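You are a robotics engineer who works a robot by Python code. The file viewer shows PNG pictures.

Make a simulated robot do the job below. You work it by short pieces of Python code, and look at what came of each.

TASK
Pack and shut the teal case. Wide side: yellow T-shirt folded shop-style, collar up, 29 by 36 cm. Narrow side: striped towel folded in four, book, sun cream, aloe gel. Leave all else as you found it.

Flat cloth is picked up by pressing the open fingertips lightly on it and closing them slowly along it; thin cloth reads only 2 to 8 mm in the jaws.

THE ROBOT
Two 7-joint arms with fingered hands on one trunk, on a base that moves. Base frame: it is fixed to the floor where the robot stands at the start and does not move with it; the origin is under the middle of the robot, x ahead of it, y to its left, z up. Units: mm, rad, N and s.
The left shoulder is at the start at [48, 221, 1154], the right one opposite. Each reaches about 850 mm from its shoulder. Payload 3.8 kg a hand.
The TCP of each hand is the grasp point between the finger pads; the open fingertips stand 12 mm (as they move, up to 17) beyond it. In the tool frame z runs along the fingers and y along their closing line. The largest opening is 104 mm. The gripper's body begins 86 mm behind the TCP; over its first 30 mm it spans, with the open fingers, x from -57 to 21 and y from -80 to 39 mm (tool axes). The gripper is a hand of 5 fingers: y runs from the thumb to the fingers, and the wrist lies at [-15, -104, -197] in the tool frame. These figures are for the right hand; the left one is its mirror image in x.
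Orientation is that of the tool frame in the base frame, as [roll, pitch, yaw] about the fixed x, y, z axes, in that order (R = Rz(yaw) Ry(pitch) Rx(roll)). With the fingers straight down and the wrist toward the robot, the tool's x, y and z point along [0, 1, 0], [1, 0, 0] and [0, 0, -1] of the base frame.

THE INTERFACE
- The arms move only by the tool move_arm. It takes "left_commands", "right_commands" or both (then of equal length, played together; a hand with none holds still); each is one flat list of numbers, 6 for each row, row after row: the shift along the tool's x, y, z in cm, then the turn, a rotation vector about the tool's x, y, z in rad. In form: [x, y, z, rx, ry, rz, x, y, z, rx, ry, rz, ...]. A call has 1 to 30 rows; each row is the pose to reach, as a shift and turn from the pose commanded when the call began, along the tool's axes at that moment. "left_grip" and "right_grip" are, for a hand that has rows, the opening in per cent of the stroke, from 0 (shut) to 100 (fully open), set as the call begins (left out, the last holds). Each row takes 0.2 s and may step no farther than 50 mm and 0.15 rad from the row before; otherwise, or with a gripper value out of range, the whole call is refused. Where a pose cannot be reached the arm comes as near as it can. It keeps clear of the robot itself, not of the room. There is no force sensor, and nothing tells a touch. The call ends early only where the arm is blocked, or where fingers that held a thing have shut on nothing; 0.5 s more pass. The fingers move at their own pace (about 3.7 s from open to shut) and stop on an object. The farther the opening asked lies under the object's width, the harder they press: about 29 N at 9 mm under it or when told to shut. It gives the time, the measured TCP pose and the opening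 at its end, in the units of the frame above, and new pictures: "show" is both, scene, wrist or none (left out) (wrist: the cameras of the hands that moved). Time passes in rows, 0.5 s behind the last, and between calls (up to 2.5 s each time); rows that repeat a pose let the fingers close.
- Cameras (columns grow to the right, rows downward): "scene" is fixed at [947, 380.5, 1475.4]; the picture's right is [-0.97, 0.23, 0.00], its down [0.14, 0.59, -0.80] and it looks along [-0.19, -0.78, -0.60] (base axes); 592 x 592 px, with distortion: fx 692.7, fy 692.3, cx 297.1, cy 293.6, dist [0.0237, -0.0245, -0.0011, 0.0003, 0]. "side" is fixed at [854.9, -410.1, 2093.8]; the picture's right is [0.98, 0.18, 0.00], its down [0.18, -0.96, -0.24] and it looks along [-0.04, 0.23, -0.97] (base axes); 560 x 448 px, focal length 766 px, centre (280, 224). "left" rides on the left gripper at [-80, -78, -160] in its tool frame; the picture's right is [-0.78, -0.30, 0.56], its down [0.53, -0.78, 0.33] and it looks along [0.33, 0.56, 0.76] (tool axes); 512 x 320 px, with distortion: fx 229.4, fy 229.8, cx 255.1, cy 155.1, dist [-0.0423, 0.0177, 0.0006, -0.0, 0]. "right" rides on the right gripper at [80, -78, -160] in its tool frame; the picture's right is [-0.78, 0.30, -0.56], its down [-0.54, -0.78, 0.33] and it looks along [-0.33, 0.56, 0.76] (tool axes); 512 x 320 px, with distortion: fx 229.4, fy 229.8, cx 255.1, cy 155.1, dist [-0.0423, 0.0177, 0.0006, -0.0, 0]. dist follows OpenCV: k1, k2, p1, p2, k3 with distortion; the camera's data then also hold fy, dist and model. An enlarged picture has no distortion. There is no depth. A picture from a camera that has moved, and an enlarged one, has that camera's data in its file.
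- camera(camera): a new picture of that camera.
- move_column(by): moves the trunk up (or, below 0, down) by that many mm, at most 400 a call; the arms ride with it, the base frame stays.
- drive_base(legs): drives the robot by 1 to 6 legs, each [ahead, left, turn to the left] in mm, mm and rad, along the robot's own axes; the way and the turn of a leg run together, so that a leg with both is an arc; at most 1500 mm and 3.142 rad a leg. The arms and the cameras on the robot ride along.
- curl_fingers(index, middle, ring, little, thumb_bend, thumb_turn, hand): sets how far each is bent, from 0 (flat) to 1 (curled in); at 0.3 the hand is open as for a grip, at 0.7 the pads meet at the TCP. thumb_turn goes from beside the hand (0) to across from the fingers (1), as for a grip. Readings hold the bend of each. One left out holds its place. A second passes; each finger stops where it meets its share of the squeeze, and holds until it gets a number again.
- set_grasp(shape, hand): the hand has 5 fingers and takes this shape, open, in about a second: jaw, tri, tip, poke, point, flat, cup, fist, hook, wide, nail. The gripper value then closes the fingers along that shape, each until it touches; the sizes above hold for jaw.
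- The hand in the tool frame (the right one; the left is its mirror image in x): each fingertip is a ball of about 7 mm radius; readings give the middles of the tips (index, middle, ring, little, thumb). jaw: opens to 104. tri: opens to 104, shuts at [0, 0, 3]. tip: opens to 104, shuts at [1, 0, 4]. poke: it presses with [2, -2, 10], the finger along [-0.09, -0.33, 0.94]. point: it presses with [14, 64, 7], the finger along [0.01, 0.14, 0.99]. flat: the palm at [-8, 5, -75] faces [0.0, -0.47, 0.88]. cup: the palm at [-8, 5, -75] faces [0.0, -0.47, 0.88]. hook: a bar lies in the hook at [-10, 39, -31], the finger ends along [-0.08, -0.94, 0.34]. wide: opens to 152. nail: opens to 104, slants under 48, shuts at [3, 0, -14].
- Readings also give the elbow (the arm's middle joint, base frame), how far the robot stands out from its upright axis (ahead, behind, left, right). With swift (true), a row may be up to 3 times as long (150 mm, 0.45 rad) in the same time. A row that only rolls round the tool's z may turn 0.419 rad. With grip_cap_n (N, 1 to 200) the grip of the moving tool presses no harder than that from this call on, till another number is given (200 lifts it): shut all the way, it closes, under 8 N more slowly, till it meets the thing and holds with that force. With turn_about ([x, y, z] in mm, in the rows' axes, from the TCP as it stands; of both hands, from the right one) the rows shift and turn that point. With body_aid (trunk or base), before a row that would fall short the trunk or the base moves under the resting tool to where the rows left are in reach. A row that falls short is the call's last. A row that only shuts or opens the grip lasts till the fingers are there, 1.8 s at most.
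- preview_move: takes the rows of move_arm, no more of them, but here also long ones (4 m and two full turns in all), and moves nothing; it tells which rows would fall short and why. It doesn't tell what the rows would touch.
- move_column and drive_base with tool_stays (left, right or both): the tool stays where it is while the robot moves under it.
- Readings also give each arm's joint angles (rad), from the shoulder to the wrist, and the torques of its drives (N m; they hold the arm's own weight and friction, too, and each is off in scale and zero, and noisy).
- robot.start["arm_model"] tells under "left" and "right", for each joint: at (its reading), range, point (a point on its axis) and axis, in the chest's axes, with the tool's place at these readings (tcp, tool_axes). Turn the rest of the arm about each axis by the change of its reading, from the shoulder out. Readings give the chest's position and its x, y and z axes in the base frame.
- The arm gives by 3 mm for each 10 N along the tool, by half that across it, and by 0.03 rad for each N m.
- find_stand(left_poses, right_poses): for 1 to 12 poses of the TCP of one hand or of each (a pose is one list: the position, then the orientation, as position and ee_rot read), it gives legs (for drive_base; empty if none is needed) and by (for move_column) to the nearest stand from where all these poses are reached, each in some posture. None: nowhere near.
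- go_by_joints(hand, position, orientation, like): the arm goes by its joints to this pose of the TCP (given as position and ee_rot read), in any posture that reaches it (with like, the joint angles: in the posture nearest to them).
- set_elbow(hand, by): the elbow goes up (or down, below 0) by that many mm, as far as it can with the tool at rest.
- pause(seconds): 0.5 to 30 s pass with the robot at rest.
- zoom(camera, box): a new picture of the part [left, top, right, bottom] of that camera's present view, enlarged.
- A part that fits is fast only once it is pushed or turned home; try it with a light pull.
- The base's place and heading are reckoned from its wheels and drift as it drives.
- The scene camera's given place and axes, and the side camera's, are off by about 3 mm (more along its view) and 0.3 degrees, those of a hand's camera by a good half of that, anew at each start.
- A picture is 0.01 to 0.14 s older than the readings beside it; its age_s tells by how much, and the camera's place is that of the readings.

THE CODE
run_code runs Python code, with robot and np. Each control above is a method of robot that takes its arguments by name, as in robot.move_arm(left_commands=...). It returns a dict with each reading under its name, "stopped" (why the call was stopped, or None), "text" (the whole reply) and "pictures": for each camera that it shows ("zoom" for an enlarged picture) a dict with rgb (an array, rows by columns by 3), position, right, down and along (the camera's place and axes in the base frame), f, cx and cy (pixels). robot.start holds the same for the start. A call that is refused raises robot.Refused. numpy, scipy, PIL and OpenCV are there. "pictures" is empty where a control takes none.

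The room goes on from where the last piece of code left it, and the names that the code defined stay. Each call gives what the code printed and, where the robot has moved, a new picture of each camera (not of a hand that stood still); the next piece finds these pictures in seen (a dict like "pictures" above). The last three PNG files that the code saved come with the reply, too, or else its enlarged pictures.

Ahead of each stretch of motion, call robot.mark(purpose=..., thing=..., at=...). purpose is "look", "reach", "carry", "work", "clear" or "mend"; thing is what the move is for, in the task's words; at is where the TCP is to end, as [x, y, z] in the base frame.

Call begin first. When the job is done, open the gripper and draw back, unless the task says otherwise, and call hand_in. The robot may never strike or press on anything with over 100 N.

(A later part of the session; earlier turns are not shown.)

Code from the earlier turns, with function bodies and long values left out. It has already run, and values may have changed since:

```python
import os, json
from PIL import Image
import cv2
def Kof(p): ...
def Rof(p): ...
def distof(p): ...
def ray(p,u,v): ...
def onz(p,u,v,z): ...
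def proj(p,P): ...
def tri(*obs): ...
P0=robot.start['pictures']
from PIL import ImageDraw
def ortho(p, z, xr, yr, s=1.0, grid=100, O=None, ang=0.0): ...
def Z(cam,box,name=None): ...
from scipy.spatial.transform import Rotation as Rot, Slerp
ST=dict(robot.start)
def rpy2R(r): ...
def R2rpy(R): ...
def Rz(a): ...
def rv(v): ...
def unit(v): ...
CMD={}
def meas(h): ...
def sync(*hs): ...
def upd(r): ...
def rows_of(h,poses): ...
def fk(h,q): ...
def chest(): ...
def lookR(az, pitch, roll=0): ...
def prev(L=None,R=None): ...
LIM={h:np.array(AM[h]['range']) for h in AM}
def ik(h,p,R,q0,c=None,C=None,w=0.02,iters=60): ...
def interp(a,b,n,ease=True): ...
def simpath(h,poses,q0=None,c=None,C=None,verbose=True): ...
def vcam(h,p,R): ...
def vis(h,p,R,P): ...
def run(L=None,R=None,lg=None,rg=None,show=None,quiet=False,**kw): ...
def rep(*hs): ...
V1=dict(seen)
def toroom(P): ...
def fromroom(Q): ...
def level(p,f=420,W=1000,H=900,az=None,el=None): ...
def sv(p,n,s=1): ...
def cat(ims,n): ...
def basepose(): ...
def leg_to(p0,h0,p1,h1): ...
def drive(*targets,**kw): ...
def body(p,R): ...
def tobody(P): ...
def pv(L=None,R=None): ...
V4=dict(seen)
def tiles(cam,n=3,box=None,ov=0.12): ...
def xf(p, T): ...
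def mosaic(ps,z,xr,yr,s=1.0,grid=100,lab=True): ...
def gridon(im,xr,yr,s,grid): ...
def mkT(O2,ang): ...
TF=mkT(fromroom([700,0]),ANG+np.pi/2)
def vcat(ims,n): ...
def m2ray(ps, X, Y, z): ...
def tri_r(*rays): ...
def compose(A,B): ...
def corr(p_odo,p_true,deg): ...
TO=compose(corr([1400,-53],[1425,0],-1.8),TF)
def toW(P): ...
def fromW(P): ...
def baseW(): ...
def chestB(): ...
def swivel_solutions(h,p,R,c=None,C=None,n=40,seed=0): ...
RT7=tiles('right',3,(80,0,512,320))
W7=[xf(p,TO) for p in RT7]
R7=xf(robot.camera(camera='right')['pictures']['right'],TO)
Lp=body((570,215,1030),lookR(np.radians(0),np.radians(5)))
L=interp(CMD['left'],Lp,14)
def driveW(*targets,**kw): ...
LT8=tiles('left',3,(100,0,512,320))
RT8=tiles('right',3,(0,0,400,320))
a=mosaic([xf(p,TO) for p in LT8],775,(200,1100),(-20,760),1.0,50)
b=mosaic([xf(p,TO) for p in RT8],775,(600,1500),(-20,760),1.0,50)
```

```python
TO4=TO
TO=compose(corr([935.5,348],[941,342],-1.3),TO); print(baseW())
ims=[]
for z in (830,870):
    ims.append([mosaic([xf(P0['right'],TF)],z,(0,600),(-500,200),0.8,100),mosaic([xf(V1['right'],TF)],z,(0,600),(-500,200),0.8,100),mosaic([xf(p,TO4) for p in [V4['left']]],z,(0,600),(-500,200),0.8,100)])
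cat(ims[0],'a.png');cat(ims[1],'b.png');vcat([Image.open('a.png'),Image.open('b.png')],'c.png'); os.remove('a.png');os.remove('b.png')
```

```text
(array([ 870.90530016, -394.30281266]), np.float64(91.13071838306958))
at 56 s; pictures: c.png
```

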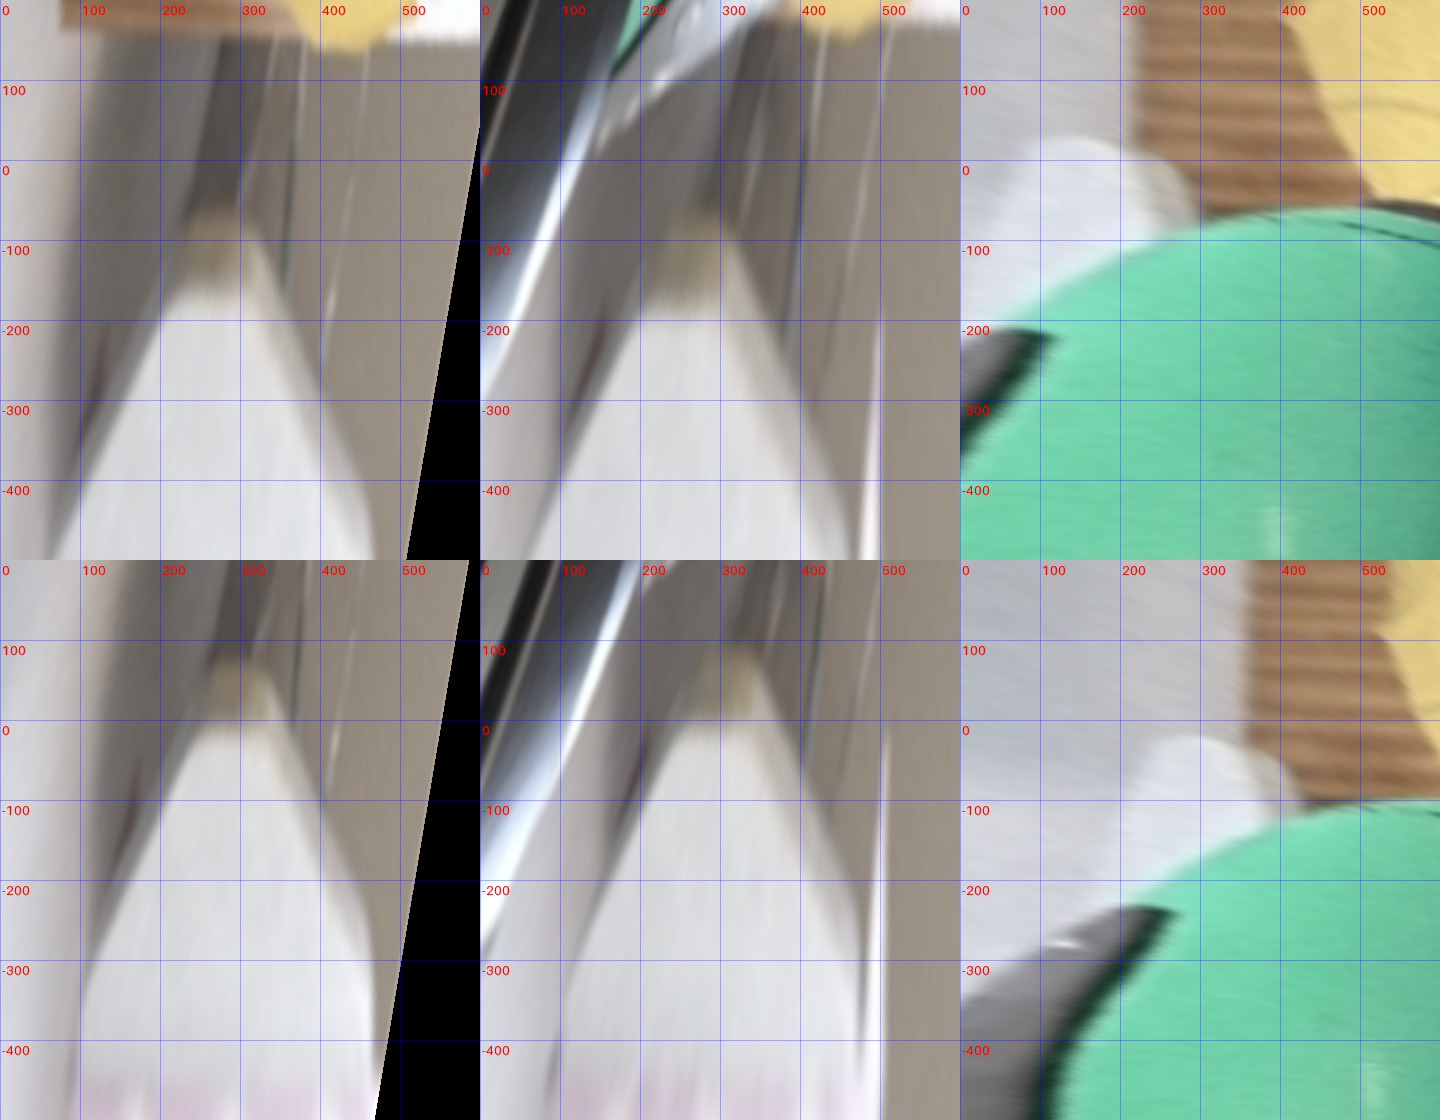

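```python
R0_=np.array([[0,1,0],[1,0,0],[0,0,-1.]]).T
def HR(az=90,pitch=0,lean=0):
    # W-frame orientation: az = direction thumb->fingers, pitch>0 fingers point forward, lean>0 wrist goes to the right
    return Rz(np.radians(az))@rv([0,-np.radians(pitch),0])@R0_@rv([0,np.radians(lean),0])
def o(P): return (fromW(P[0]),TO[0].T@P[1])
def oo(Ps): return [o(P) for P in Ps]
def w(P): return (toW(P[0]),TO[0]@P[1])
def cur(h): return w(CMD[h])
def PW(x,y,z,az=90,pitch=0,lean=0): return (np.array([x,y,z],float),HR(az,pitch,lean))
TRUNK={0:((8.7,1159.3),0.1335),-170:((81.3,970.7),0.399)}
def chestW(X,Y,hd,tr=None):
    if tr is None: cb,e=chestB(); x,z,pt=cb[0],cb[2],e[1]
    else: (x,z),pt=TRUNK[tr]
    Rb=Rz(np.radians(hd)); return np.array([X,Y,0])+Rb@np.array([x,0,z]),Rb@rv([0,pt,0])
def simW(h,poses,base=None,q0=None,tr=None,every=0,tag=''):
    if base is None: b,hd=baseW(); base=(b[0],b[1],hd)
    c,C=chestW(*base,tr); q=np.array(ST[h+'_joint angles']) if q0 is None else np.array(q0); out=[]; we=0
    for i,(p,R) in enumerate(poses):
        q,e,a,pts=ik(h,p,R,q,c,C); out.append((q,pts,e,a)); we=max(we,e+100*a)
        if (every and i%every==every-1) or i==len(poses)-1:
            print(tag,h,i,'tcp',np.round(p),'q',q.round(2),'err',round(we,1),'elb',pts[3].round(),'wr',pts[5].round())
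    return out
def hsolve(h,P,base=None,tr=None,n=14):
    if base is None: b,hd=baseW(); base=(b[0],b[1],hd)
    c,C=chestW(*base,tr)
    for q,pts in swivel_solutions(h,P[0],P[1],c,C,n): print(h,q.round(2),'elb',pts[3].round(),'wr',pts[5].round())
B1=(815,-188,89)
def ride(h,base):
    b,hd=baseW(); p,R=cur(h); D=Rz(np.radians(base[2]-hd)); return (np.array([base[0],base[1],0])+D@(p-np.r_[b,0]),D@R)
GL=PW(411,635,790,68,0,28); GR=PW(872,566,790,90,0,0)
EL=PW(411,375,815,75,20,15); ER=PW(872,438,810,90,15,0)
for h,G,E in(('left',GL,EL),('right',GR,ER)):
    s=simW(h,interp(ride(h,B1),G,12),B1,every=4)
    simW(h,interp(G,E,9),B1,q0=s[-1][0],every=3,tag='fold')
```

```text
left 3 tcp [553. 463. 960.] q [ 2.47  1.03 -1.62  1.72  1.37 -1.36  0.53] err 0.0 elb [ 363.   98. 1034.] wr [ 551.  343. 1148.]
 left 7 tcp [471. 563. 861.] q [ 2.27  0.94 -1.73  1.36  1.29 -1.05  0.13] err 0.0 elb [ 381.  132. 1005.] wr [ 490.  440. 1047.]
 left 11 tcp [411. 635. 790.] q [ 2.08  0.72 -1.73  0.85  1.39 -0.81 -0.29] err 0.0 elb [429. 180. 973.] wr [446. 508. 971.]
fold left 2 tcp [411. 558. 797.] q [ 2.16  1.1  -1.78  1.43  1.2  -0.8   0.05] err 0.1 elb [351.  99. 976.] wr [432. 418. 971.]
fold left 5 tcp [411. 452. 808.] q [ 2.2   1.53 -1.76  1.94  1.07 -0.78  0.26] err 0.1 elb [306. -15. 956.] wr [415. 295. 967.]
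fold left 8 tcp [411. 375. 815.] q [ 2.22  1.85 -1.75  2.22  1.06 -0.72  0.29] err 0.1 elb [ 307. -107.  934.] wr [404. 206. 962.]
 right 3 tcp [1024.  449.  945.] q [ 1.67  0.74 -0.64  1.81  0.96 -1.71  0.57] err 0.0 elb [1226.  152.  907.] wr [1053.  324. 1128.]
 right 7 tcp [936. 517. 855.] q [ 1.66  0.46 -0.85  1.53  0.74 -1.58  0.67] err 0.0 elb [1154.  193.  887.] wr [ 956.  403. 1047.]
 right 11 tcp [872. 566. 790.] q [ 1.69  0.21 -0.96  1.15  0.64 -1.43  0.7 ] err 0.0 elb [1080.  214.  887.] wr [887. 462. 987.]
fold right 2 tcp [872. 528. 796.] q [ 1.61  0.33 -0.97  1.46  0.58 -1.5   0.82] err 0.0 elb [1114.  201.  866.] wr [887. 409. 984.]
fold right 5 tcp [872. 476. 804.] q [ 1.52  0.45 -0.98  1.79  0.5  -1.57  0.96] err 0.0 elb [1147.  183.  849.] wr [887. 337. 979.]
fold right 8 tcp [872. 438. 810.] q [ 1.48  0.52 -0.99  2.    0.43 -1.63  1.04] err 0.2 elb [1165.  171.  840.] wr [887. 286. 974.]
at 56 s; pictures: none, as the robot has not moved
```

```python
def swivel(h,q,dz,c=None,C=None):
    if c is None: c,C=chest()
    q=np.array(q,float); p0,R0,pts,ax=fk(h,q); z0=(C@pts[3])[2]; P=c+C@p0; R=C@R0
    for it in range(300):
        pp,RR,pts,ax=fk(h,q); z=(C@pts[3])[2]
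        if abs(z-z0-dz)<3: break
        J=np.vstack([np.cross(ax,pp-pts).T/300,ax.T]); n=np.linalg.svd(J)[2][-1]
        g=(C@(fk(h,q+1e-3*n)[2][3]-pts[3]))[2]*1e3
        q2=q+n*np.sign(g*(z0+dz-z))*0.02
        if (q2<LIM[h][:,0]+0.03).any() or (q2>LIM[h][:,1]-0.03).any(): break
        q=ik(h,P,R,q2,c,C)[0]
    return q
for h,G,E,dz in(('left',GL,EL,45),('right',GR,ER,165)):
    q=swivel(h,ST[h+'_joint angles'],dz); print(q.round(2))
    s=simW(h,interp(ride(h,B1),G,12),B1,q0=q,every=6)
    simW(h,interp(G,E,9),B1,q0=s[-1][0],every=9,tag='fold')
robot.mark(purpose='reach',thing='yellow T-shirt',at=list(fromW(GR[0])))
r=upd(robot.set_elbow(hand='right',by=165)); print(r['stopped'])
r=upd(robot.set_elbow(hand='left',by=45)); print(r['stopped']); rep()
r=driveW((818,-196,89))
for h in('left','right'): print(h,toW(ST[h+'_position']).round(),toW(ST[h+'_elbow']).round())
```

```text
[ 2.93  0.98 -1.9   1.84  1.65 -1.4   0.83]
 left 5 tcp [512. 513. 910.] q [ 2.64  0.96 -2.06  1.57  1.46 -1.07  0.37] err 0.0 elb [ 374.   99. 1059.] wr [ 521.  392. 1098.]
 left 11 tcp [411. 635. 790.] q [ 2.21  0.69 -2.04  0.85  1.61 -0.72 -0.28] err 0.0 elb [435. 180. 997.] wr [446. 508. 971.]
fold left 8 tcp [411. 375. 815.] q [ 2.65  1.9  -2.11  2.22  1.05 -0.83  0.2 ] err 0.1 elb [ 311. -102.  896.] wr [404. 206. 962.]
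[ 2.93  1.16 -1.98  1.86  1.65 -1.21  0.54]
 right 5 tcp [980. 483. 900.] q [ 2.67  0.75 -2.07  1.7   1.51 -1.    0.9 ] err 0.0 elb [1221.  115. 1090.] wr [1004.  363. 1088.]
 right 11 tcp [872. 566. 790.] q [ 2.33  0.24 -2.07  1.15  1.53 -0.93  0.98] err 0.0 elb [1088.  207. 1041.] wr [887. 462. 987.]
fold right 8 tcp [872. 438. 810.] q [ 2.64  0.49 -2.2   2.    0.99 -1.02  1.74] err 0.0 elb [1158.  152. 1104.] wr [887. 286. 974.]
None
None
left p [1287.9 -409.5 1030.9] err [-0.8 -0.5  0. ] 0.0 w 103.7 q [ 2.96  0.97 -1.94  1.84  1.67 -1.38  0.83] elb [1562.9, -715.0, 1102.0] t 59.5
right p [1380.5   56.6 1010.3] err [-0.5 -0.4  0.1] 0.004 w 103.7 q [ 2.91  1.16 -1.95  1.86  1.64 -1.22  0.55] elb [1798.0, 179.1, 1058.0] t 59.5
legs [[198.278, 52.657, -0.037]]
stopped None baseW [ 815. -197.] 89.1 t 62.0
left [ 616.  383. 1031.] [ 375.   51. 1102.]
right [1091.  392. 1010.] [1299.   10. 1058.]
at 62 s; pictures: scene, right, left, side
```

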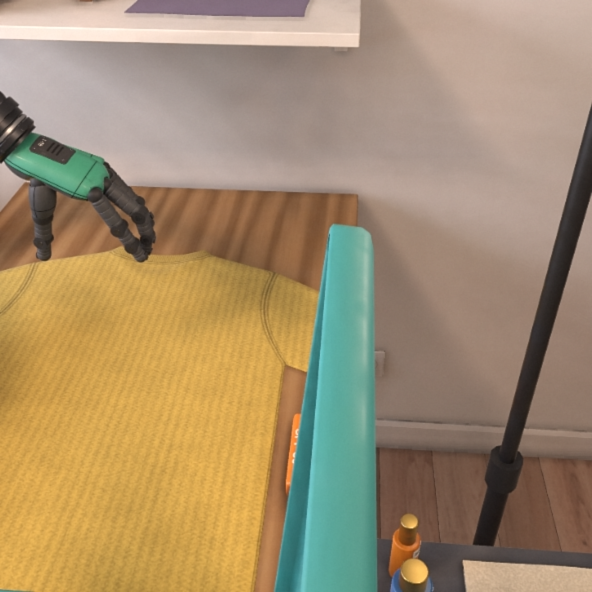

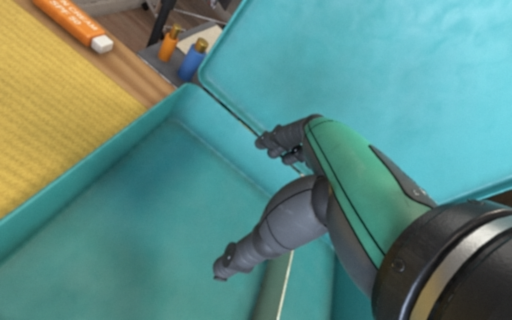

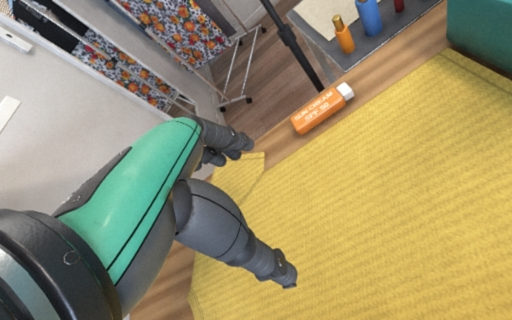

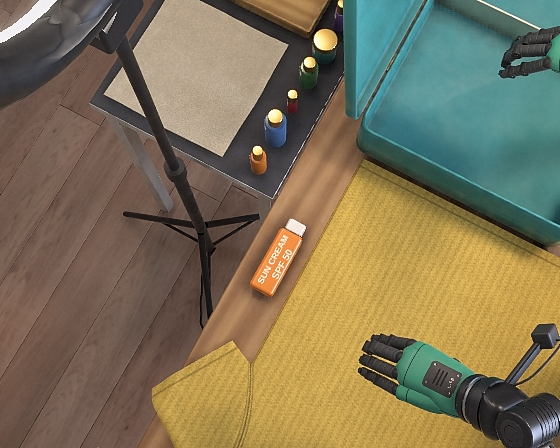

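```python
LT9=tiles('left',3,(150,0,512,320)); RT9=tiles('right',3,(0,0,340,320))
L9=[xf(p,TO) for p in LT9];R9=[xf(p,TO) for p in RT9]
a=mosaic(L9,775,(200,1000),(200,740),1.3,50); b=mosaic(R9,775,(550,1100),(200,740),1.3,50)
cat([a,b],'a.png')
print(L9[0]['position'],R9[0]['position'])
```

```text
[ 695.40222915  289.6386264  1184.3       ] [1026.86574839  276.97231617 1154.9       ]
at 62 s; pictures: a.png
```

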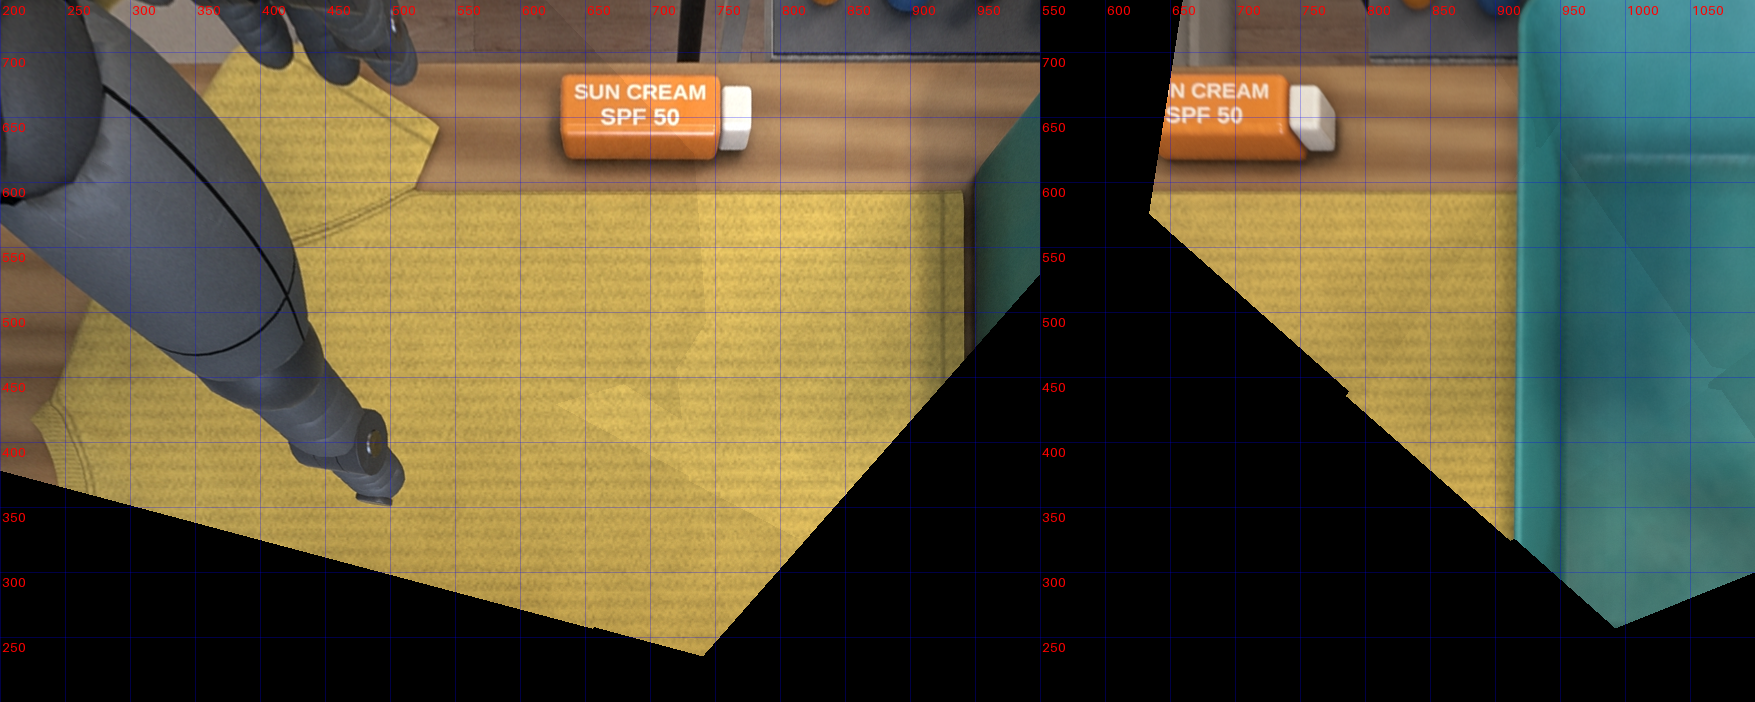

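```python
def dense(W,r=40,m=24):
    # W: list of poses; rounded corners
    out=[W[0]]
    def lerp(a,b,t):
        wv=Rot.from_matrix(b[1]@a[1].T).as_rotvec(); return (a[0]+(b[0]-a[0])*t,rv(wv*t)@a[1])
    last=W[0]
    for i in range(1,len(W)):
        if i<len(W)-1:
            d1=np.linalg.norm(W[i][0]-W[i-1][0]);d2=np.linalg.norm(W[i+1][0]-W[i][0])
            ri=r[i-1] if hasattr(r,'__len__') else r
            a=lerp(W[i],W[i-1],min(0.5,ri/max(d1,1e-6)));b=lerp(W[i],W[i+1],min(0.5,ri/max(d2,1e-6)))
            out+=[lerp(last,a,t) for t in np.linspace(0,1,m)[1:]]
            out+=[lerp(lerp(a,W[i],t),lerp(W[i],b,t),t) for t in np.linspace(0,1,m//2)[1:]]
            last=b
        else: out+=[lerp(last,W[i],t) for t in np.linspace(0,1,m)[1:]]
    return out
def resample(D,n=None,v=40,wv=0.12,e0=0.25,e1=0.3):
    s=[0]
    for a,b in zip(D[:-1],D[1:]):
        s.append(s[-1]+max(np.linalg.norm(b[0]-a[0])/v,np.linalg.norm(Rot.from_matrix(b[1]@a[1].T).as_rotvec())/wv,1e-9))
    s=np.array(s)
    tt=np.linspace(0,1,400); vel=np.minimum(1,np.minimum(0.25+0.75*tt/max(e0,1e-6),0.2+0.8*(1-tt)/max(e1,1e-6))); cum=np.r_[0,np.cumsum((vel[1:]+vel[:-1])/2)]; k=cum[-1]/399; cum/=cum[-1]
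    if n is None: n=max(1,int(np.ceil(s[-1]/k)))
    out=[]
    for i in range(1,n+1):
        x=np.interp(i/n,tt,cum)*s[-1]; j=min(max(np.searchsorted(s,x)-1,0),len(D)-2); t=(x-s[j])/(s[j+1]-s[j])
        a,b=D[j],D[j+1]; out.append((a[0]+(b[0]-a[0])*t,rv(Rot.from_matrix(b[1]@a[1].T).as_rotvec()*t)@a[1]))
    return out
def path(h,W,n=None,r=40,start=None,**k): return resample(dense([start or cur(h)]+list(W),r),n,**k)
def path2(WL,WR,n=None,r=40,**k):
    if n is None: n=max(len(path('left',WL,r=r,**k)),len(path('right',WR,r=r,**k)))
    return path('left',WL,n,r,**k),path('right',WR,n,r,**k)
def repW(*hs):
    for h in (hs or('left','right')):
        p,R=w(meas(h)); c=cur(h); a=Rot.from_matrix(R@c[1].T).as_rotvec()
        print(h,'W',p.round(1),'err',(p-c[0]).round(1),a.round(3),'w',ST[h+'_grip_width'],'q',np.round(ST[h+'_joint angles'],2),'elb',toW(ST[h+'_elbow']).round(),'t',ST['clock'])
def runW(L=None,R=None,check=True,**kw):
    Lo=oo(L) if L is not None else None; Ro=oo(R) if R is not None else None
    if check and not pv(Lo,Ro): raise RuntimeError('preview failed')
    r=run(Lo,Ro,quiet=True,**kw); repW(*[h for h,x in(('left',L),('right',R)) if x is not None]); return r
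def tipsW(h):
    p,R=w(meas(h)); return (p+np.array(ST[h+'_fingertips'])@R.T).round(1)
def mark(purpose,thing,p): robot.mark(purpose=purpose,thing=thing,at=[float(v) for v in fromW(p)])
HL=PW(408,628,815,68,1,30); HRr=PW(872,566,815,90,0,0)
L,R=path2([PW(430,605,880,72,1,25),HL],[PW(872,545,945,90,0,0),HRr],r=50)
s=simW('left',L,every=5); s2=simW('right',R,every=5)
simW('left',interp(HL,PW(408,628,787,68,1,30),3)+interp(PW(408,628,787,68,1,30),PW(408,375,815,95,5,15),9),q0=s[-1][0],every=3)
print(len(L),pv(oo(L),oo(R)))
```

```text
left 4 tcp [533. 483. 963.] q [ 2.76  0.93 -2.04  1.58  1.54 -1.17  0.43] err 0.3 elb [ 380.   82. 1080.] wr [ 538.  362. 1152.]
 left 9 tcp [427. 607. 867.] q [ 2.39  0.73 -2.07  0.98  1.59 -0.86 -0.15] err 0.3 elb [ 425.  155. 1035.] wr [ 461.  482. 1048.]
 left 12 tcp [408. 628. 815.] q [ 2.27  0.7  -2.07  0.89  1.58 -0.72 -0.25] err 0.3 elb [ 432.  168. 1009.] wr [447. 496. 991.]
 right 4 tcp [975. 473. 976.] q [ 2.73  0.7  -1.98  1.57  1.64 -1.14  0.79] err 0.2 elb [1207.  105. 1109.] wr [ 999.  354. 1164.]
 right 9 tcp [872. 557. 873.] q [ 2.44  0.23 -2.01  1.08  1.65 -1.06  0.85] err 0.2 elb [1084.  188. 1071.] wr [ 887.  452. 1070.]
 right 12 tcp [872. 566. 815.] q [ 2.36  0.22 -2.06  1.09  1.59 -0.96  0.91] err 0.2 elb [1081.  198. 1048.] wr [ 887.  461. 1012.]
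 left 2 tcp [408. 628. 787.] q [ 2.23  0.7  -2.09  0.9   1.56 -0.67 -0.22] err 0.2 elb [431. 169. 999.] wr [447. 496. 963.]
 left 5 tcp [408. 553. 795.] q [ 2.46  0.96 -2.22  1.38  1.28 -0.76  0.25] err 0.2 elb [ 374.  109. 1024.] wr [450. 425. 974.]
 left 8 tcp [408. 450. 807.] q [ 2.68  1.29 -2.27  1.84  1.08 -1.02  0.55] err 0.2 elb [ 323.   26. 1004.] wr [454. 328. 989.]
 left 11 tcp [408. 375. 815.] q [ 2.79  1.56 -2.24  2.11  1.01 -1.25  0.65] err 0.2 elb [305. -33. 959.] wr [455. 258. 999.]
13 True
at 62 s; pictures: scene, side
```

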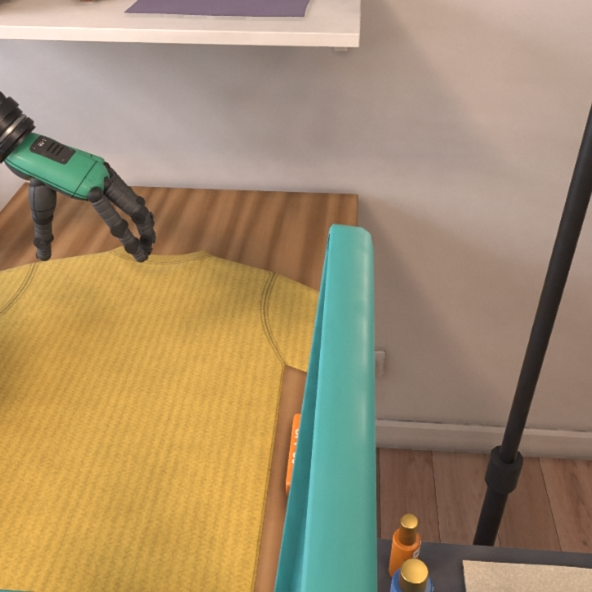

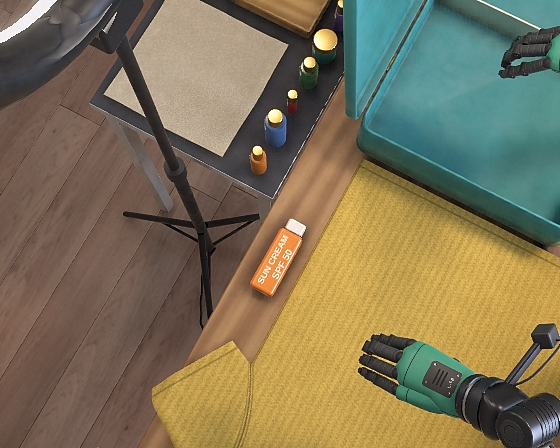

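```python
HL=PW(408,628,812,75,2,20); HRr=PW(872,566,812,90,0,0)
L,R=path2([PW(430,605,880,78,2,17),HL],[PW(872,545,945,90,0,0),HRr],r=50,n=14)
mark('reach','yellow T-shirt',HRr[0])
r=runW(L,R,lg=44,rg=37)
for h in('left','right'): print(h,ST[h+'_fingertips'],ST[h+'_bend'],ST[h+'_joint torques']); print(tipsW(h))
```

```text
{"left joints allow a turn about the tool's z of": [0.175, -1.396], "right joints allow a turn about the tool's z of": [0.873, -1.047]}
left W [407.6 628.2 812.1] err [-0.4  0.2  0.1] [ 0.001 -0.    -0.   ] w 46.1 q [ 2.14  0.69 -1.78  0.74  1.54 -0.86 -0.24] elb [440. 178. 986.] t 65.9
right W [871.2 566.7 811.6] err [-0.8  0.7 -0.4] [-0.002 -0.002  0.007] w 36.8 q [ 2.23  0.25 -1.84  1.08  1.4  -1.07  0.89] elb [1092.  205. 1018.] t 65.9
left [[-5.9, 28.8, 4.6], [11.2, 30.2, 4.3], [26.6, 31.1, -0.1], [42.8, 31.4, -11.9], [0.2, -31.3, 3.2]] [0.53, 0.52, 0.52, 0.52, 0.52, 1.0] [19.51, -0.82, 5.7, -0.9, -0.09, 0.64, 0.15]
[[418.9 655.2 806.8]
 [403.8 660.5 813. ]
 [391.4 664.4 822.4]
 [380.5 667.  839. ]
 [398.2 598.4 808. ]]
right [[6.4, 26.0, 4.4], [-10.6, 26.1, 3.3], [-27.0, 27.5, -0.3], [-43.4, 28.9, -11.6], [0.2, -26.8, 2.6]] [0.56, 0.55, 0.55, 0.55, 0.56, 1.0] [13.23, 1.15, 5.26, -2.47, -0.51, 0.54, -0.08]
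[[864.7 592.6 807.1]
 [881.7 592.8 808.3]
 [898.  594.4 811.9]
 [914.4 595.9 823.2]
 [871.2 539.9 809. ]]
at 66 s; pictures: scene, right, left, side
```

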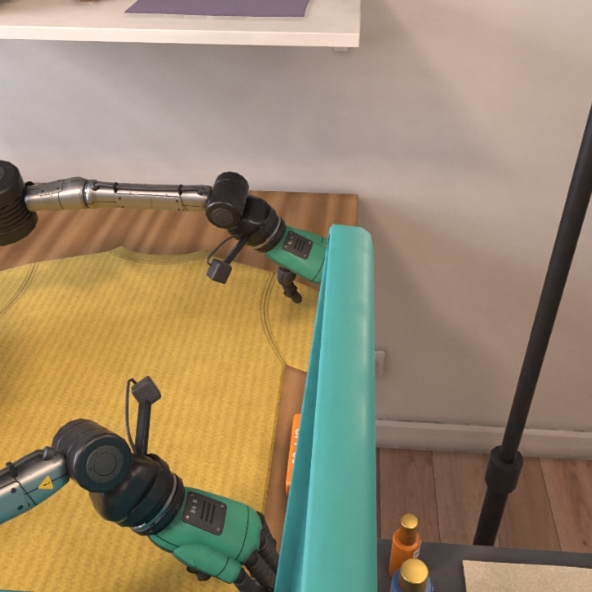

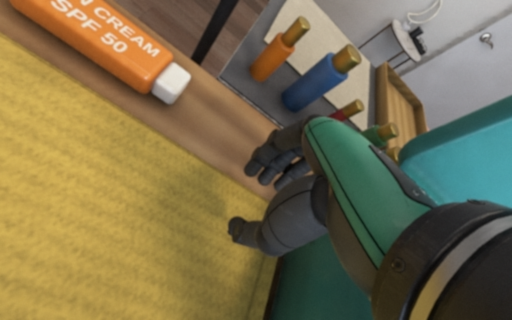

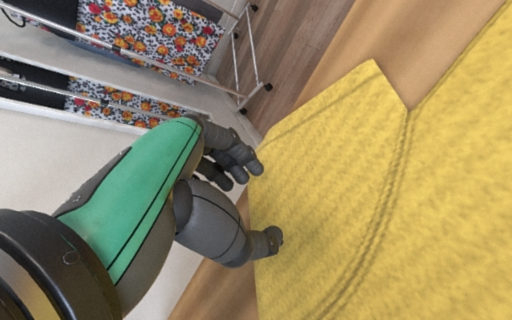

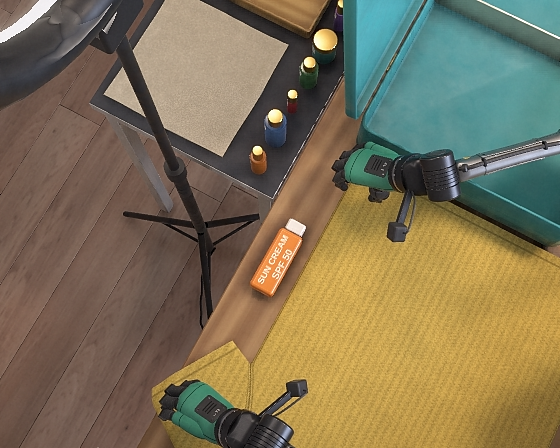

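```python
LT10=tiles('left',2,(230,20,512,320)); RT10=tiles('right',2,(0,0,300,320))
L10=[xf(p,TO) for p in LT10];R10=[xf(p,TO) for p in RT10]
def hp(im,sig=8):
    g=np.array(im.convert('L'),np.float32); return cv2.GaussianBlur(g,(0,0),1.2)-cv2.GaussianBlur(g,(0,0),sig)
def sweep(A,B,xr,yr,zs=np.arange(762,790,2.0),s=1.5,m=8):
    res=[]
    for z in zs:
        a=hp(mosaic(A,z,(xr[0]-m,xr[1]+m),(yr[0]-m,yr[1]+m),s,0)); b=hp(mosaic(B,z,xr,yr,s,0))
        c=cv2.matchTemplate(a,b,cv2.TM_CCOEFF_NORMED); _,mx,_,loc=cv2.minMaxLoc(c)
        res.append((z,round(mx,2),round(loc[0]/s-m,1),round(m-loc[1]/s,1)))
    print([tuple(float(x) for x in t) for t in res])
sweep(L9,L10,(450,560),(530,660))
sweep(R9,R10,(690,840),(520,600))
sweep(L9,R10,(690,840),(520,600))
def withtips(im,xr,yr,s,hs=('left','right')):
    d=ImageDraw.Draw(im)
    for h in hs:
        for t in tipsW(h):
            u=(t[0]-xr[0])*s;v=(yr[1]-t[1])*s; d.ellipse([u-7*s,v-7*s,u+7*s,v+7*s],outline=(255,0,0))
    return im
cat([withtips(mosaic(L10,775,(300,600),(480,740),3,50),(300,600),(480,740),3),withtips(mosaic(R10,775,(720,1000),(480,740),3,50),(720,1000),(480,740),3)],'a.png')
```

```text
[(762.0, 0.26, -8.0, 5.3), (764.0, 0.29, -8.0, 4.0), (766.0, 0.32, -8.0, 3.3), (768.0, 0.34, -6.7, 2.7), (770.0, 0.36, -6.0, 2.0), (772.0, 0.39, -4.7, 2.0), (774.0, 0.43, -4.0, 1.3), (776.0, 0.45, -3.3, 0.7), (778.0, 0.49, -2.0, 0.7), (780.0, 0.52, -1.3, 0.0), (782.0, 0.54, 0.0, -0.7), (784.0, 0.54, 0.7, -0.7), (786.0, 0.54, 2.0, -1.3), (788.0, 0.51, 3.3, -1.3)]
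[(762.0, 0.68, -3.3, -6.7), (764.0, 0.68, -2.7, -7.3), (766.0, 0.68, -2.7, -8.0), (768.0, 0.67, -2.7, -8.0), (770.0, 0.61, -3.3, -8.0), (772.0, 0.55, -4.0, -8.0), (774.0, 0.5, -4.0, -8.0), (776.0, 0.42, -4.7, -8.0), (778.0, 0.43, -8.0, -1.3), (780.0, 0.46, -8.0, -2.7), (782.0, 0.49, -8.0, -3.3), (784.0, 0.51, -8.0, -3.3), (786.0, 0.54, -8.0, -4.0), (788.0, 0.57, -8.0, -4.7)]
[(762.0, 0.57, 2.7, 4.7), (764.0, 0.57, 2.0, 4.0), (766.0, 0.56, 2.0, 3.3), (768.0, 0.56, 1.3, 2.7), (770.0, 0.55, 0.7, 2.0), (772.0, 0.53, 0.0, 2.0), (774.0, 0.52, -0.7, 1.3), (776.0, 0.5, -1.3, 0.7), (778.0, 0.48, -2.0, 0.0), (780.0, 0.46, -2.0, -0.7), (782.0, 0.42, -2.7, -1.3), (784.0, 0.4, -7.3, -1.3), (786.0, 0.39, -8.0, -2.0), (788.0, 0.38, -8.0, -2.7)]
at 66 s; pictures: a.png
```

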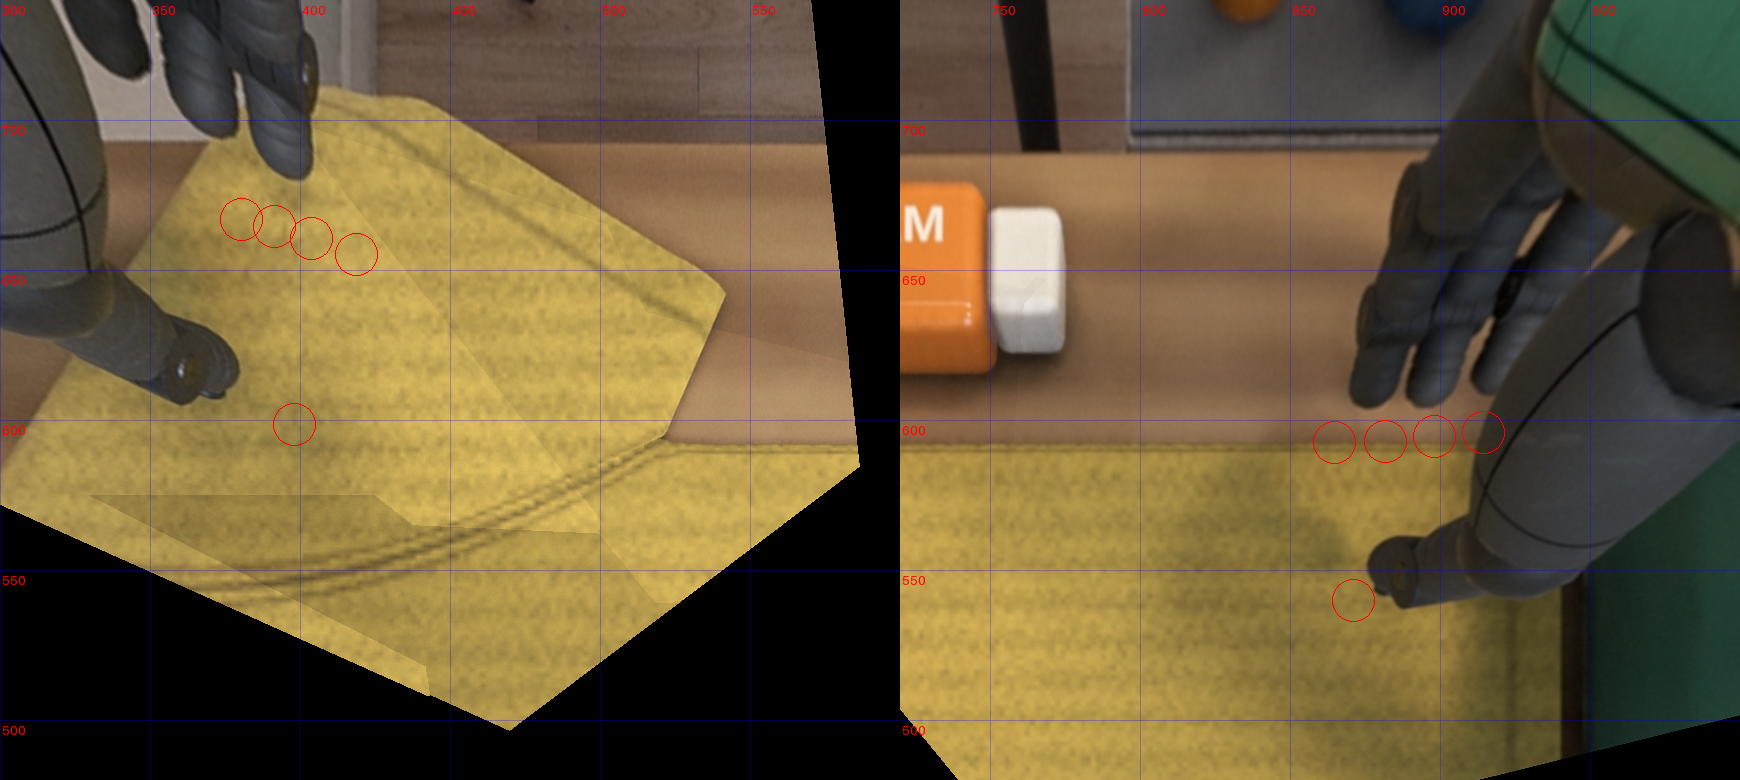

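```python
GL=PW(408,629,786.5,75,3,20); GR=PW(872,563,786,90,1.3,0)
L,R=path2([GL],[GR],n=5)
r=runW(L,R,check=False)
for h in('left','right'): print(h,ST[h+'_fingertips'],ST[h+'_bend'],ST[h+'_joint torques']); print(tipsW(h)[[0,1,4]])
```

```text
{"left joints allow a turn about the tool's z of": [0.175, -1.396], "right joints allow a turn about the tool's z of": [0.873, -1.222]}
left W [409.4 628.2 791.2] err [ 1.4 -0.8  4.7] [ 0.001 -0.002  0.002] w 46.8 q [ 2.1   0.71 -1.77  0.77  1.52 -0.81 -0.21] elb [436. 176. 976.] t 67.4
right W [871.8 563.  790.3] err [-0.2 -0.   4.3] [-0.005  0.004 -0.002] w 37.4 q [ 2.2   0.27 -1.86  1.13  1.34 -1.03  0.96] elb [1098.  205. 1009.] t 67.4
left [[-5.9, 28.8, 4.6], [11.2, 30.2, 4.3], [26.6, 31.1, -0.1], [42.8, 31.4, -11.9], [1.9, -31.2, 3.3]] [0.53, 0.52, 0.52, 0.52, 0.51, 1.0] [14.66, -1.14, 3.86, -0.82, 0.16, 0.07, 0.16]
[[420.7 655.3 786.4]
 [405.6 660.4 792.6]
 [398.7 598.9 787.1]]
right [[6.4, 26.0, 4.4], [-10.6, 26.1, 3.3], [-27.0, 27.5, -0.3], [-43.4, 28.9, -11.6], [-0.3, -25.7, 3.4]] [0.56, 0.55, 0.55, 0.55, 0.56, 1.0] [9.89, 0.4, 3.52, -1.78, -0.12, -0.12, -0.16]
[[865.4 589.1 786.4]
 [882.4 589.1 787.4]
 [872.  537.3 786.4]]
at 67 s; pictures: scene, right, left, side
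```

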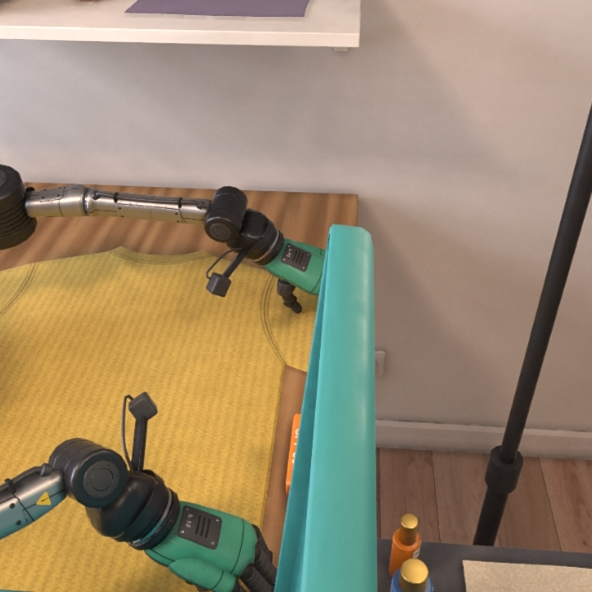

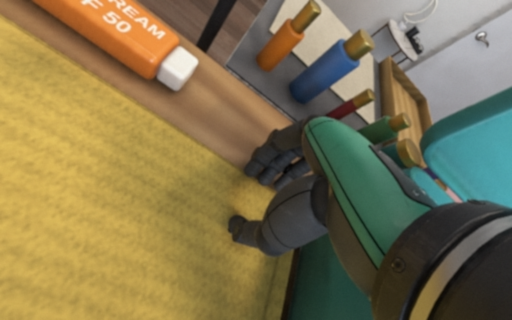

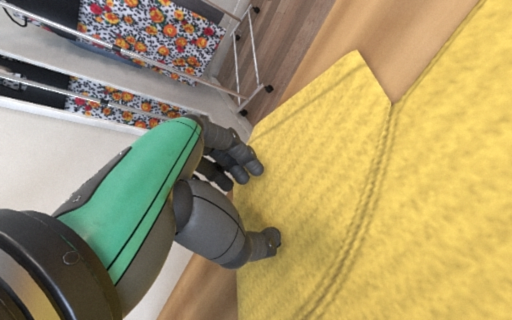

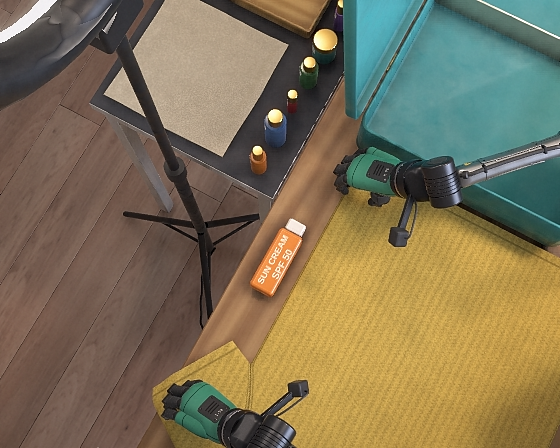

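```python
def pinch_rows(h,shift,n=8,hold=2,dz=0.0):
    p,R=cur(h); y=R[:,1].copy(); y[2]=0; y=unit(y)
    return [(p+y*shift*min(1,i/n)+np.array([0,0,dz*min(1,i/n)]),R) for i in range(1,n+hold+1)]
mark('work','yellow T-shirt',cur('right')[0])
L=pinch_rows('left',-21,8,2,1.0); R=pinch_rows('right',-17,7,3,0.5)
r=runW(L,R,lg=0,rg=0,check=False)
for h in('left','right'): print(h,ST[h+'_fingertips'],ST[h+'_bend'],ST[h+'_joint torques']); print(tipsW(h)[[0,1,4]])
za=Z('left',[170,120,350,260]); zb=Z('right',[160,120,340,260]); cat([Image.fromarray(z['rgb']).resize((int(z['rgb'].shape[1]*1.6),int(z['rgb'].shape[0]*1.6)),Image.LANCZOS) for z in(za,zb)],'a.png')
```

```text
{"left joints allow a turn about the tool's z of": [0.349, -1.571], "right joints allow a turn about the tool's z of": [1.047, -1.396]}
left W [404.  608.9 792.5] err [1.5 0.2 5. ] [ 0.01  -0.004  0.   ] w 0.0 q [ 2.13  0.82 -1.79  0.95  1.45 -0.81 -0.12] elb [408. 155. 979.] t 69.9
right W [871.7 546.4 791.1] err [-0.3  0.4  4.6] [ 0.006  0.007 -0.002] w 0.0 q [ 2.24  0.32 -1.89  1.25  1.31 -1.03  1.04] elb [1112.  200. 1018.] t 69.9
left [[-6.6, 5.0, 5.1], [11.9, 2.8, 5.7], [26.7, -0.1, 1.0], [43.9, 2.1, -12.3], [-0.7, -9.6, 3.6]] [0.68, 0.71, 0.72, 0.72, 0.7, 1.0] [13.6, -0.49, 4.08, -0.45, 0.05, -0.38, 0.13]
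[[409.8 613.  785.8]
 [392.1 615.1 791.4]
 [401.1 600.  788.3]]
right [[5.4, 3.5, 3.4], [-6.5, 4.8, 4.0], [-26.8, 0.6, 0.8], [-42.5, 1.8, -11.3], [1.8, -9.4, 3.6]] [0.68, 0.7, 0.71, 0.72, 0.7, 1.0] [9.47, 0.42, 3.84, -1.58, -0.01, 0.1, -0.12]
[[866.3 550.  787.8]
 [878.2 551.3 787.2]
 [869.8 537.2 787.2]]
at 70 s; pictures: scene, right, left, side, a.png
```

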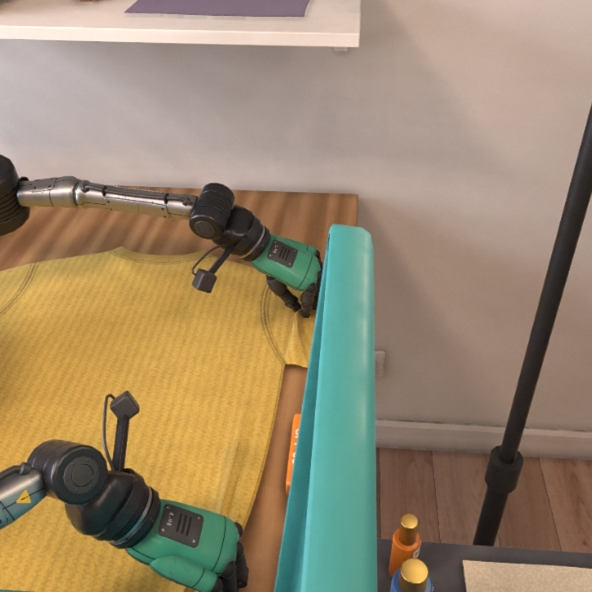

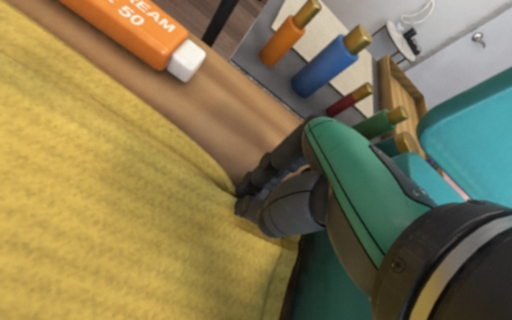

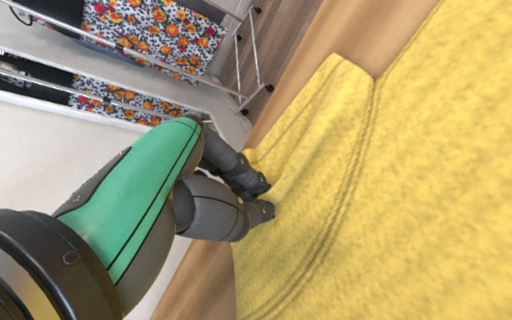

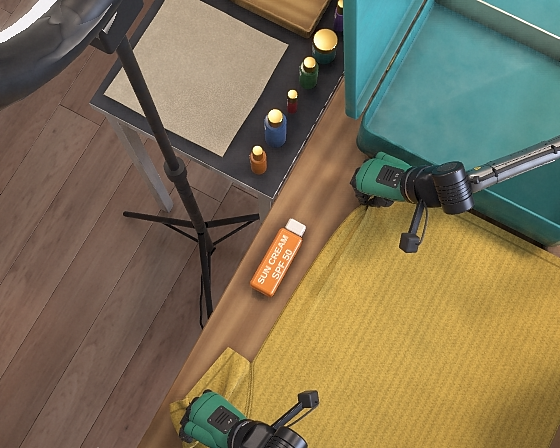

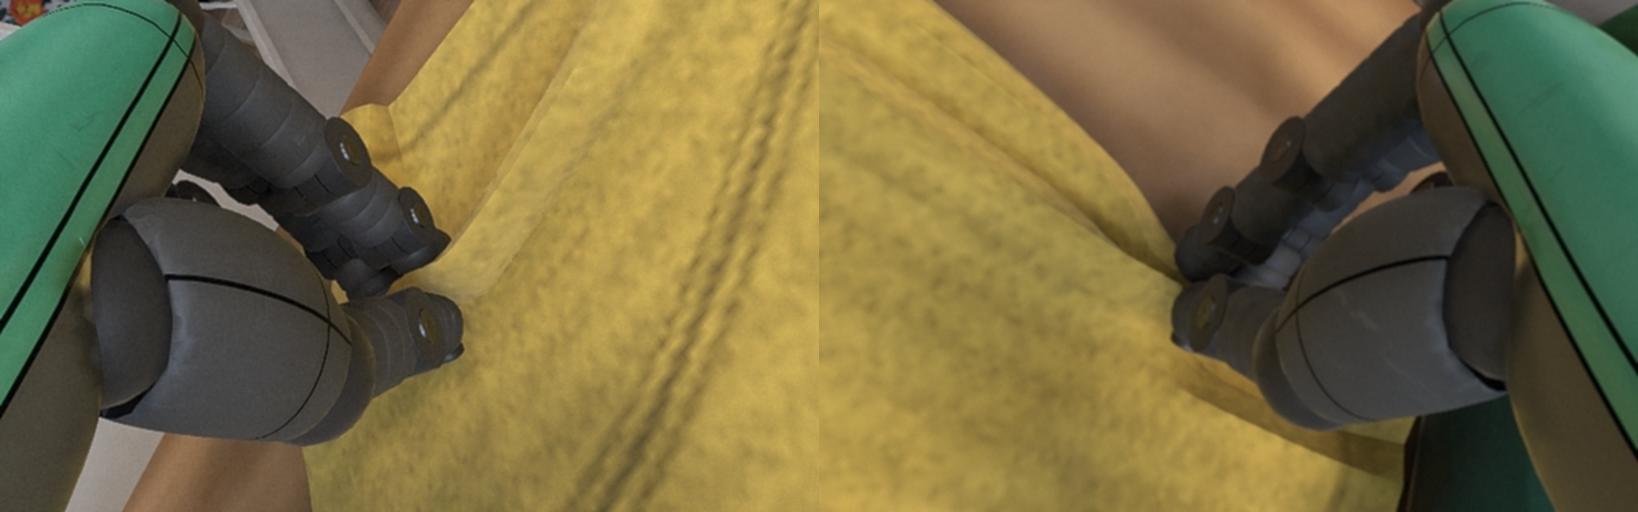

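```python
pl,Rl=cur('left');pr,Rr=cur('right')
L,R=path2([(pl+[0,-10,45],Rl)],[(pr+[0,-6,30],Rr)],n=5)
r=runW(L,R,check=False)
for h in('left','right'): print(h,ST[h+'_fingertips'],ST[h+'_bend'],ST[h+'_joint torques'])
def zz(name='a.png',box=[150,100,370,290],s=1.6):
    za=Z('left',box); zb=Z('right',[512-box[2],box[1],512-box[0],box[3]]); cat([Image.fromarray(z['rgb']).resize((int(z['rgb'].shape[1]*s),int(z['rgb'].shape[0]*s)),Image.LANCZOS) for z in(za,zb)],name)
zz()
```

```text
{"left joints allow a turn about the tool's z of": [0.524, -1.745], "right joints allow a turn about the tool's z of": [1.222, -1.396]}
left W [402.6 598.9 832.8] err [0.  0.2 0.3] [ 0.001 -0.004  0.001] w 0.0 q [ 2.22  0.85 -1.8   1.    1.47 -0.89 -0.12] elb [402. 147. 998.] t 71.8
right W [871.2 541.1 816.8] err [-0.8  1.1  0.3] [ 0.002  0.004 -0.002] w 0.0 q [ 2.28  0.34 -1.86  1.27  1.34 -1.08  1.03] elb [1116.  196. 1030.] t 71.8
left [[-7.4, 5.2, 5.1], [12.0, 0.0, 4.1], [26.7, -0.1, 1.0], [43.9, 2.1, -12.3], [-0.6, -7.5, 5.2]] [0.67, 0.72, 0.72, 0.72, 0.7, 1.0] [17.52, -2.21, 7.11, -1.59, -0.21, 0.75, 0.12]
right [[7.0, 3.8, 5.6], [-12.7, -2.1, 3.0], [-26.8, 0.6, 0.8], [-42.5, 1.8, -11.3], [1.0, -7.7, 2.8]] [0.68, 0.72, 0.72, 0.72, 0.72, 1.0] [12.33, 0.63, 5.84, -2.79, -0.6, 0.46, -0.06]
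at 72 s; pictures: scene, right, left, side, a.png
```

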